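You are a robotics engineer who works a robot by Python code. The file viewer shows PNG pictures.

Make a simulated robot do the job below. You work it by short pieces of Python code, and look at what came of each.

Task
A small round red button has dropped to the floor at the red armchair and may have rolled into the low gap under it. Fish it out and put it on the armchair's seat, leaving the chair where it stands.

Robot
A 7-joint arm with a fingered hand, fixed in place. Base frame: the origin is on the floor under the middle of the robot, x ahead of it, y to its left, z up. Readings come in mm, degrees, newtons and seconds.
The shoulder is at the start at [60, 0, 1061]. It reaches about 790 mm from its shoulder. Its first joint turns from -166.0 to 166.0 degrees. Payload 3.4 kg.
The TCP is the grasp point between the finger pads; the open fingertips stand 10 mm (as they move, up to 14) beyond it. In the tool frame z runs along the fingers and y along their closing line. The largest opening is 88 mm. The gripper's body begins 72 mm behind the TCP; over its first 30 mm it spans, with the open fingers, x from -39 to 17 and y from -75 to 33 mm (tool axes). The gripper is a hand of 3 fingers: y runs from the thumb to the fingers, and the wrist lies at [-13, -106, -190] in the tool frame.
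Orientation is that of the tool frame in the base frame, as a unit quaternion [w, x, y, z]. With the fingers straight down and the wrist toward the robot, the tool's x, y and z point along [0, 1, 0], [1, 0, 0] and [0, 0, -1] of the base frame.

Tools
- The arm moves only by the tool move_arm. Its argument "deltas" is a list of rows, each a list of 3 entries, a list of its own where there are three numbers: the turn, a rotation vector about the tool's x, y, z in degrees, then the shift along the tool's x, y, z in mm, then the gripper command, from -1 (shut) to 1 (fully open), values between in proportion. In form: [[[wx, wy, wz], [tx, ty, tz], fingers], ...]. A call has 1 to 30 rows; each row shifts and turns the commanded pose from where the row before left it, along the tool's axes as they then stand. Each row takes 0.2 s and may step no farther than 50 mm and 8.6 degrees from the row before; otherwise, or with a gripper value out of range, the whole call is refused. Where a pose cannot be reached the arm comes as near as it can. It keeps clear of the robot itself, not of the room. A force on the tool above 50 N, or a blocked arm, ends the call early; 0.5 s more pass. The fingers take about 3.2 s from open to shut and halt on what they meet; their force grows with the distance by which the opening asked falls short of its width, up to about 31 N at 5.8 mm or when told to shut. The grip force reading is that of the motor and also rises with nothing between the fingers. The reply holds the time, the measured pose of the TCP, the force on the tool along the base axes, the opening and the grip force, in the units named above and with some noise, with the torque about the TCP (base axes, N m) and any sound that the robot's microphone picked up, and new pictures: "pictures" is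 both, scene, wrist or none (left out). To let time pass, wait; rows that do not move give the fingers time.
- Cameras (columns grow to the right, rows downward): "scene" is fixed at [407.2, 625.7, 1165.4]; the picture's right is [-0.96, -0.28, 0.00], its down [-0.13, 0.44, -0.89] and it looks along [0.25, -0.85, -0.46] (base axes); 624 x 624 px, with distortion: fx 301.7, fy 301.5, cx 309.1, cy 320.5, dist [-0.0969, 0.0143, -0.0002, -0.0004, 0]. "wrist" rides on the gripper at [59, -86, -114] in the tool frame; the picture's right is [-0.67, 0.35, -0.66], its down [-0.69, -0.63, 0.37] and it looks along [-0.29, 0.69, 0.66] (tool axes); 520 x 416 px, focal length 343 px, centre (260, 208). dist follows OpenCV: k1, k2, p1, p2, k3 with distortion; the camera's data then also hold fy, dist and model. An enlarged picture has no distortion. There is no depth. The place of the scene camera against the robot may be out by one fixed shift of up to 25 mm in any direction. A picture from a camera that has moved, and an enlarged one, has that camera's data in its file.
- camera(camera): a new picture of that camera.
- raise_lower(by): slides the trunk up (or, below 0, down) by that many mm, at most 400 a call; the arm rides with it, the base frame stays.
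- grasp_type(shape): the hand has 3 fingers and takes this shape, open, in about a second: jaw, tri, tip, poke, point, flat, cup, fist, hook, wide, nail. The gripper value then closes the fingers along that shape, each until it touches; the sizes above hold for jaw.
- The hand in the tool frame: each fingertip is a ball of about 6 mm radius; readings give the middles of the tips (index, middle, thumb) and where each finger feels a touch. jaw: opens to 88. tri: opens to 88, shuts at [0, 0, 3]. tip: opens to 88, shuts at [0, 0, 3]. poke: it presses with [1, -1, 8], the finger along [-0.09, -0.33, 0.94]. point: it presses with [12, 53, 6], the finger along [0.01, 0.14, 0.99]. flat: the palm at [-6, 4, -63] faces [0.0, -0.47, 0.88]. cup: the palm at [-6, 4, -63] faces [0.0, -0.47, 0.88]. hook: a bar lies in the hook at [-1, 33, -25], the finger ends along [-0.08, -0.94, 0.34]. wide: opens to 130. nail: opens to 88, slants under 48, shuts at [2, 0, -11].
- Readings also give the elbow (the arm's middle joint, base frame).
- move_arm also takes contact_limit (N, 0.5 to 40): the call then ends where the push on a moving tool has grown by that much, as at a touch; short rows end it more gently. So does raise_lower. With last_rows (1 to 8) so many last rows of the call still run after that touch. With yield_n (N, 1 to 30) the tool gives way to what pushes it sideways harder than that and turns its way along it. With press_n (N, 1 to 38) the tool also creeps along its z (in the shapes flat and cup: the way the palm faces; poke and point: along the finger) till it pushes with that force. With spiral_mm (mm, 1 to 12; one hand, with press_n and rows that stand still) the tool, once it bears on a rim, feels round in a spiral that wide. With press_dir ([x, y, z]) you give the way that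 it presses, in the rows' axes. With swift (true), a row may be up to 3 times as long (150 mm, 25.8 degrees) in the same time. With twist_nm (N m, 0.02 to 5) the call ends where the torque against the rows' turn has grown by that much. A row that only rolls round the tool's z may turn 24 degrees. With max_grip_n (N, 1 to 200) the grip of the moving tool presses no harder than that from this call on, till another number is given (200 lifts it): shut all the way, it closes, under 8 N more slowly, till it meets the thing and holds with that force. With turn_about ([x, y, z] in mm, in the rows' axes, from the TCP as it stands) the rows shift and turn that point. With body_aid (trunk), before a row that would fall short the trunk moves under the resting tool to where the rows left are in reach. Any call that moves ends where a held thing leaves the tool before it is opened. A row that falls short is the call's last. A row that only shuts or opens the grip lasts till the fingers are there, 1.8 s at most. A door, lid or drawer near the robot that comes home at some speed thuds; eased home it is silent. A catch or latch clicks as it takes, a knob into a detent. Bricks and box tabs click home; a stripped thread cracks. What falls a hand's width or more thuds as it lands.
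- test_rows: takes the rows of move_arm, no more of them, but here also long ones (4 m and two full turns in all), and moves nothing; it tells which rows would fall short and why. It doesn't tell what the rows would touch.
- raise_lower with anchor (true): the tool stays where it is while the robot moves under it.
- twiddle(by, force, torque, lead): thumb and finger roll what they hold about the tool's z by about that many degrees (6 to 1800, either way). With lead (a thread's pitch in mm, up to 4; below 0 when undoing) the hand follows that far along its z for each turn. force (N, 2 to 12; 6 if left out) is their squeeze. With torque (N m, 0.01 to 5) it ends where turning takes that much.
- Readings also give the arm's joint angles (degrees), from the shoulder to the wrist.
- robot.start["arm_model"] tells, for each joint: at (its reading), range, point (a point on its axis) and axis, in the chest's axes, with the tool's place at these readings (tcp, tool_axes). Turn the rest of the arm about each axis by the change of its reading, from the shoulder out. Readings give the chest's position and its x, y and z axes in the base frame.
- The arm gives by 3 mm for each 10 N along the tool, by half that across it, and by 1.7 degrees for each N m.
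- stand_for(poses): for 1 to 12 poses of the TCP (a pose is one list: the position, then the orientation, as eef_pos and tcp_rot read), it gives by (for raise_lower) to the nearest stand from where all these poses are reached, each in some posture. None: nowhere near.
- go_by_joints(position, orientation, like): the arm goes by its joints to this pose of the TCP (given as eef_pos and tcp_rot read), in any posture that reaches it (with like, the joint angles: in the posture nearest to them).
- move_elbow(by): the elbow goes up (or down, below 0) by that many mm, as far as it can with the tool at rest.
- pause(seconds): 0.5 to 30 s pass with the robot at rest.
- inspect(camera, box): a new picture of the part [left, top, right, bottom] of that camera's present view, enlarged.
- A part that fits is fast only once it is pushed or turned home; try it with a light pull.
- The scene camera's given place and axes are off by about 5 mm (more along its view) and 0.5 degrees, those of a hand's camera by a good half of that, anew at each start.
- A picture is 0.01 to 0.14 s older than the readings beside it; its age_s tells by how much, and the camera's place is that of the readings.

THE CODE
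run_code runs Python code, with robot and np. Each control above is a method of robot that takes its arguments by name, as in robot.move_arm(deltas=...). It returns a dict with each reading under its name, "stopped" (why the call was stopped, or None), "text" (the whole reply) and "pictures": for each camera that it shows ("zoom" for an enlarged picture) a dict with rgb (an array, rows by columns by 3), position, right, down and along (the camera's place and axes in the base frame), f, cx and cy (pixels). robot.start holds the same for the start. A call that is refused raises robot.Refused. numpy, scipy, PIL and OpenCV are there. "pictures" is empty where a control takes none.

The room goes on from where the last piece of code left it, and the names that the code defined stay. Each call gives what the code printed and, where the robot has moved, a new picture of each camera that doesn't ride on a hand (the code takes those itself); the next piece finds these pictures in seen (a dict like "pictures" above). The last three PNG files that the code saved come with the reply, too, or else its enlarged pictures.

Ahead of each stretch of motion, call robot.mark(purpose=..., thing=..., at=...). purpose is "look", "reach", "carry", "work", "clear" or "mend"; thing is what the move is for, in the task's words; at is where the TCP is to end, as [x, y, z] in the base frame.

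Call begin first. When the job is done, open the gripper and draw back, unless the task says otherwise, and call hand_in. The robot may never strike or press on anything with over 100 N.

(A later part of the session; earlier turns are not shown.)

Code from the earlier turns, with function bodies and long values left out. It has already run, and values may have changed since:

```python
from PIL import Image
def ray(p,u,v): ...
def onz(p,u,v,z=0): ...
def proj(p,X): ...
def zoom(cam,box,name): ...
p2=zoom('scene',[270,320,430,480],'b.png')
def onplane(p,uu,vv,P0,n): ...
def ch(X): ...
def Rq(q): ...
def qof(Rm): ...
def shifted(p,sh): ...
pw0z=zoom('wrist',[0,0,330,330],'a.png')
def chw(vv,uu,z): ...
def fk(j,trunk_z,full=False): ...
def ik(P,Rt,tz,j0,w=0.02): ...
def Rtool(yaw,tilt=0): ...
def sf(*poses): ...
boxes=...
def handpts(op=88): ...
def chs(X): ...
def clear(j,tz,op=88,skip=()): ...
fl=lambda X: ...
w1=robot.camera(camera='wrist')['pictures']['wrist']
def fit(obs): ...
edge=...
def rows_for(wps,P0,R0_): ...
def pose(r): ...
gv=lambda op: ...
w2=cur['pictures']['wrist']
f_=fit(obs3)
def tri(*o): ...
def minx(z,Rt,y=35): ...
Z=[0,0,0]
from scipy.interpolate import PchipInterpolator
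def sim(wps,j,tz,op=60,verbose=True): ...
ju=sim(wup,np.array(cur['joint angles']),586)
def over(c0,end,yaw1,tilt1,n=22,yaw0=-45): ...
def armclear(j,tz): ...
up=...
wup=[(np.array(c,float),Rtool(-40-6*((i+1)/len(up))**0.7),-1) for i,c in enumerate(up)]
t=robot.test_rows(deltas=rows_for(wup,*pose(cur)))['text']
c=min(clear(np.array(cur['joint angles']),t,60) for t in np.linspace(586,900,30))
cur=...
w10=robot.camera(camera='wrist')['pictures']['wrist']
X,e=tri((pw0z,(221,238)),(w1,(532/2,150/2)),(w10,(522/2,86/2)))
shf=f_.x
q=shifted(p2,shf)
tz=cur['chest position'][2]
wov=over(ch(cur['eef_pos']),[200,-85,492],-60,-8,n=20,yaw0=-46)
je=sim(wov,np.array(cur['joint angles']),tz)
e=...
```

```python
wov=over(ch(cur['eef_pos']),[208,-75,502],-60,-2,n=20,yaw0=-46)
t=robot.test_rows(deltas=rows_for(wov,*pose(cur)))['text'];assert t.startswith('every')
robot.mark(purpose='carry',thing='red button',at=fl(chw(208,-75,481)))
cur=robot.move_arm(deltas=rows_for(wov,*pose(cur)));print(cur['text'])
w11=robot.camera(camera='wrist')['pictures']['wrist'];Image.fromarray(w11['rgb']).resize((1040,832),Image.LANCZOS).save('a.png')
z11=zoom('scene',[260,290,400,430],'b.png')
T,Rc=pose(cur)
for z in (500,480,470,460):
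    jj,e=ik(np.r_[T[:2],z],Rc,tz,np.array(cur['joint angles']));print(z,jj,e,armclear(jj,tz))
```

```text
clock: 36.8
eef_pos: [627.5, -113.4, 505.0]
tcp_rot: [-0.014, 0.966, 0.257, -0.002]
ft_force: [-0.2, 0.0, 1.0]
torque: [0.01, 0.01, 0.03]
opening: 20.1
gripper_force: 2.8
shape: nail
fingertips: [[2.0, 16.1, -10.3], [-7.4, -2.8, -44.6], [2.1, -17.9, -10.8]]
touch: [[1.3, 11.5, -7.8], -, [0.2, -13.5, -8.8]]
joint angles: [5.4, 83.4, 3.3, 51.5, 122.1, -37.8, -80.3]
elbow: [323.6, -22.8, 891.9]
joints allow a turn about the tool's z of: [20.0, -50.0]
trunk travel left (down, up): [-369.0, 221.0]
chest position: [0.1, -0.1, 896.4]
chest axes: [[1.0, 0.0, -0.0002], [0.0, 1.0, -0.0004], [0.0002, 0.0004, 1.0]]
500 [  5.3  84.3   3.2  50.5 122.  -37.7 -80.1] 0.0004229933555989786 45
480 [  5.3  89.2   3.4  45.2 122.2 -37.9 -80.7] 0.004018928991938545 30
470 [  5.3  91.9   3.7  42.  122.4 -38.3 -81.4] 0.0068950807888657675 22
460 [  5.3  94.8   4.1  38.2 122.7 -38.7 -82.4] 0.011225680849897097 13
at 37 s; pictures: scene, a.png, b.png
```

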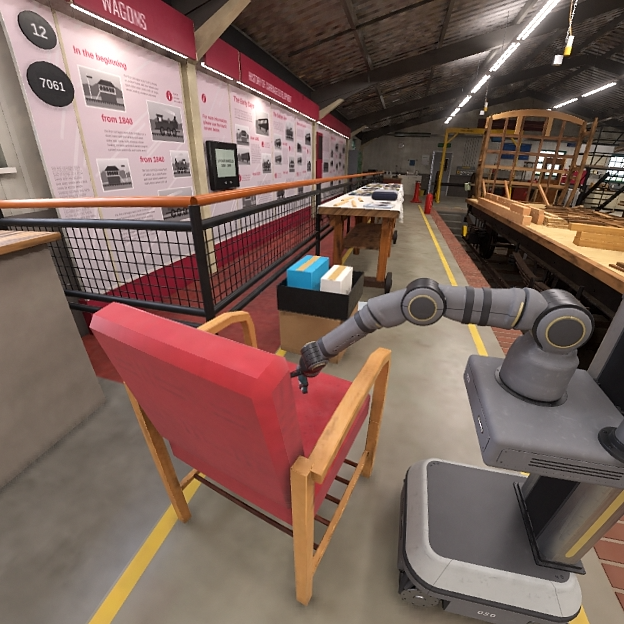

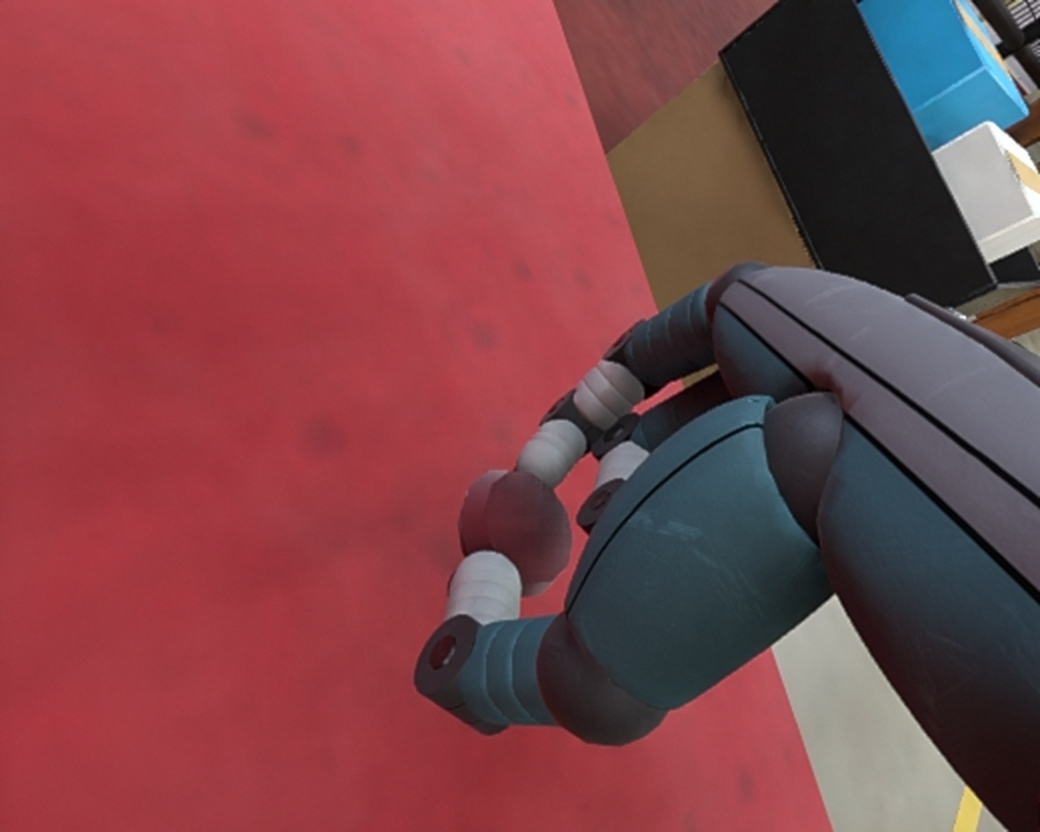

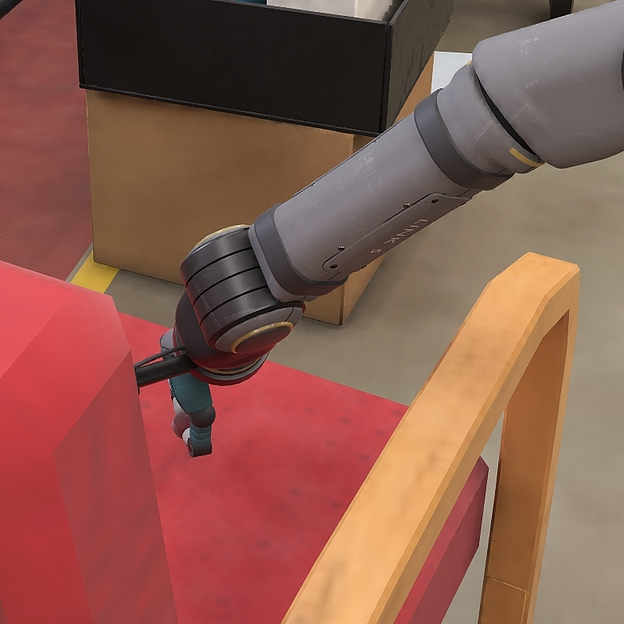

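```python
print('seat front',edge(pw0z,(120,296),(10,365),w11,[(554,0),(657,310),(833,830)]))
wd=[(T+[0,0,-d],Rc,-1) for d in [5,10,14,17,20,22,24,26,28,30,32,34,36]]
robot.mark(purpose='carry',thing='red button',at=fl([T[0],T[1],481]))
cur=robot.move_arm(deltas=rows_for(wd,T,Rc),contact_limit=2.0);print(cur['text'])
wz12=zoom('wrist',[160,180,350,332],'a.png')
z12=zoom('scene',[260,290,400,430],'b.png')
```

```text
seat front [array([ 443.2, -207.1,  484.3]), array([ 286.4, -205.9,  484.3]), array([  94.2, -204.4,  485.4])]
clock: 39.7
eef_pos: [628.7, -114.9, 475.3]
tcp_rot: [-0.014, 0.966, 0.257, -0.002]
ft_force: [-0.1, -0.5, 1.1]
torque: [-0.01, -0.02, -0.02]
opening: 20.2
gripper_force: 2.8
shape: nail
fingertips: [[2.1, 15.6, -10.8], [-7.4, -2.8, -44.6], [2.1, -17.9, -10.8]]
touch: [[1.4, 12.0, -7.6], -, [-0.4, -13.5, -10.1]]
joint angles: [5.8, 90.4, 4.2, 43.7, 121.8, -38.3, -81.3]
elbow: [317.0, -23.6, 861.6]
joints allow a turn about the tool's z of: [10.0, -50.0]
trunk travel left (down, up): [-369.0, 221.0]
chest position: [0.0, -0.1, 896.4]
chest axes: [[1.0, 0.0, -0.0001], [0.0, 1.0, -0.0004], [0.0001, 0.0004, 1.0]]
stopped in row 12: the force on the tool changed by as much as was asked; the commanded pose now lies on the row's line, as far along as the tool got
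at 40 s; pictures: scene, a.png, b.png
```

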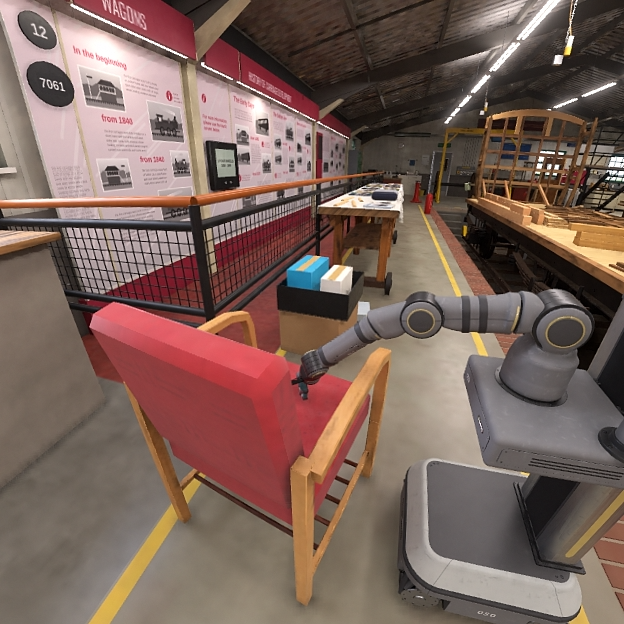

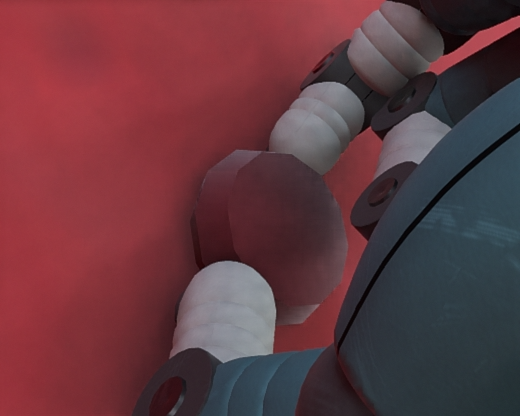

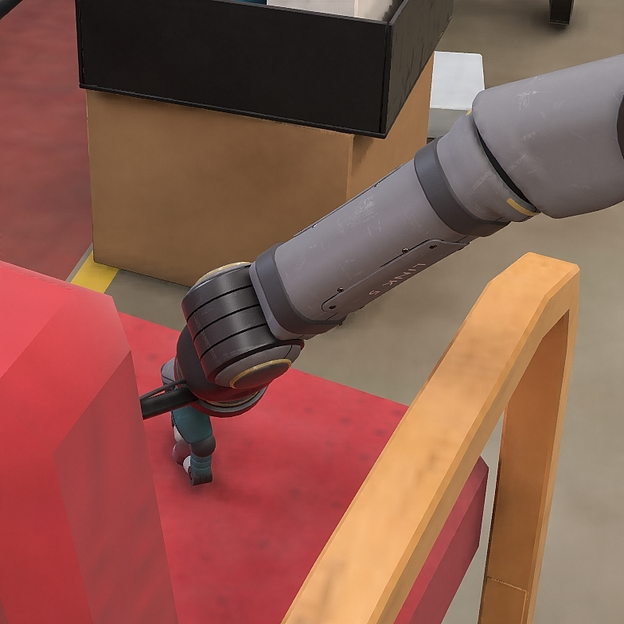

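```python
T,Rc=pose(cur);Tp=T.copy()
robot.mark(purpose='clear',thing='red button',at=fl(T+[-40,35,230]))
cur=robot.move_arm(deltas=[[Z,Z,gv(42)]]);print(cur['opening'],cur['ft_force'],cur.get('touch'),cur['stopped'])
if cur['opening']>33:
    wl=[(T+np.array(d,float),Rc,g_) for d,g_ in [((0,0,6),gv(42)),((0,0,18),gv(42)),((0,0,38),gv(42)),((-4,3,68),1),((-11,9,104),1),((-19,16,142),1),((-27,23,176),1),((-33,29,202),1),((-38,33,221),1),((-40,35,230),1)]]
    cur=robot.move_arm(deltas=rows_for(wl,T,Rc));print(cur['text'])
w13=robot.camera(camera='wrist')['pictures']['wrist'];Image.fromarray(w13['rgb']).resize((1040,832),Image.LANCZOS).save('a.png')
z13=zoom('scene',[270,350,360,440],'b.png')
pb2=zoom('scene',[120,300,440,620],'c.png')
print(proj(w13,Tp+[0,0,10])*2)
```

```text
45.1 [-0.5, 1.0, 1.3] [[3.3, 28.9, -3.3], None, None] None
clock: 43.9
eef_pos: [588.8, -80.0, 707.1]
tcp_rot: [-0.014, 0.966, 0.258, -0.002]
ft_force: [0.1, 0.1, -0.2]
torque: [0.01, -0.02, 0.03]
opening: 80.9
gripper_force: 0.1
shape: nail
fingertips: [[0.0, 46.5, 2.8], [-6.5, -3.7, -39.5], [0.5, -51.3, 1.4]]
joint angles: [6.7, 42.8, 9.1, 85.5, 125.6, -46.2, -83.5]
elbow: [263.8, -18.6, 1060.2]
joints allow a turn about the tool's z of: [60.0, -70.0]
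trunk travel left (down, up): [-369.0, 221.0]
chest position: [0.0, -0.1, 896.5]
chest axes: [[1.0, 0.0, -0.0001], [0.0, 1.0, -0.0005], [0.0001, 0.0005, 1.0]]
[223.1 540.1]
at 47 s; pictures: scene, a.png, b.png, c.png
```

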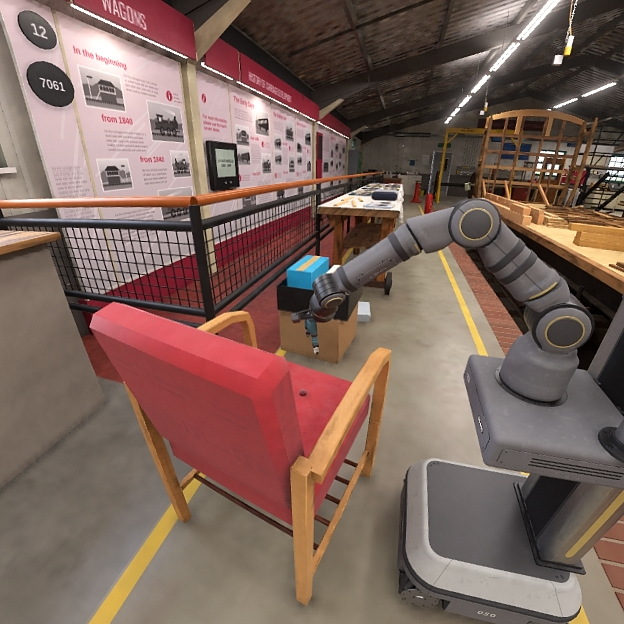

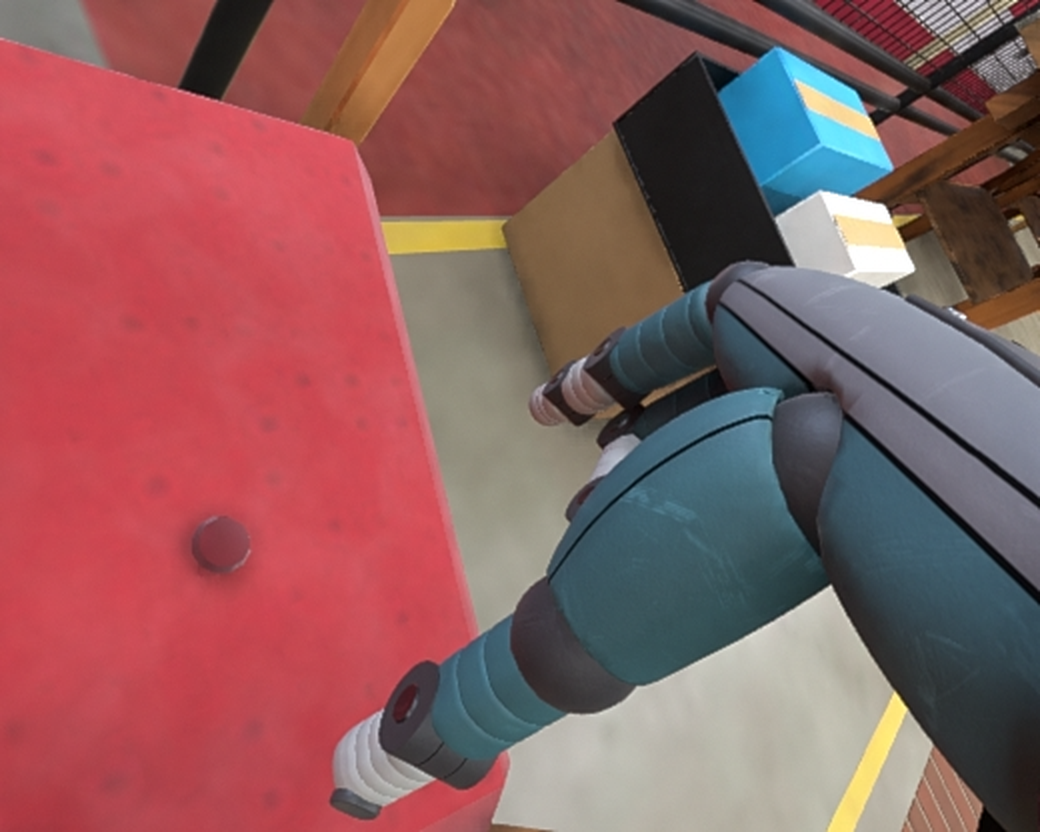

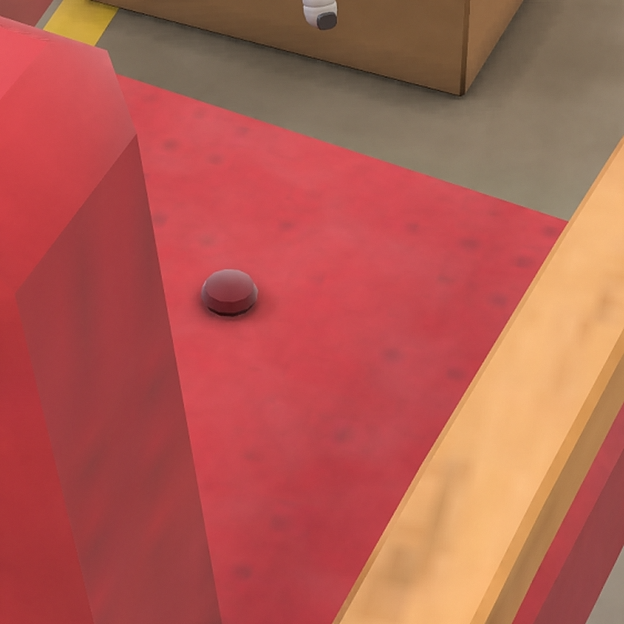

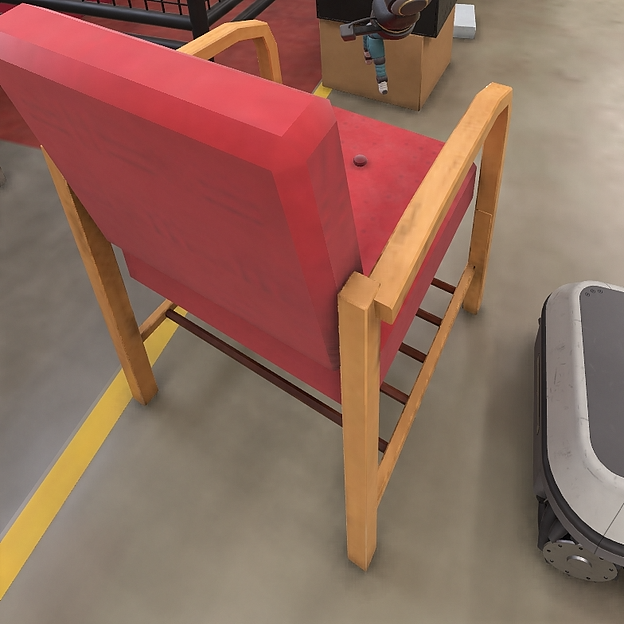

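Request:
hand_in()

```text
Handed in.
```

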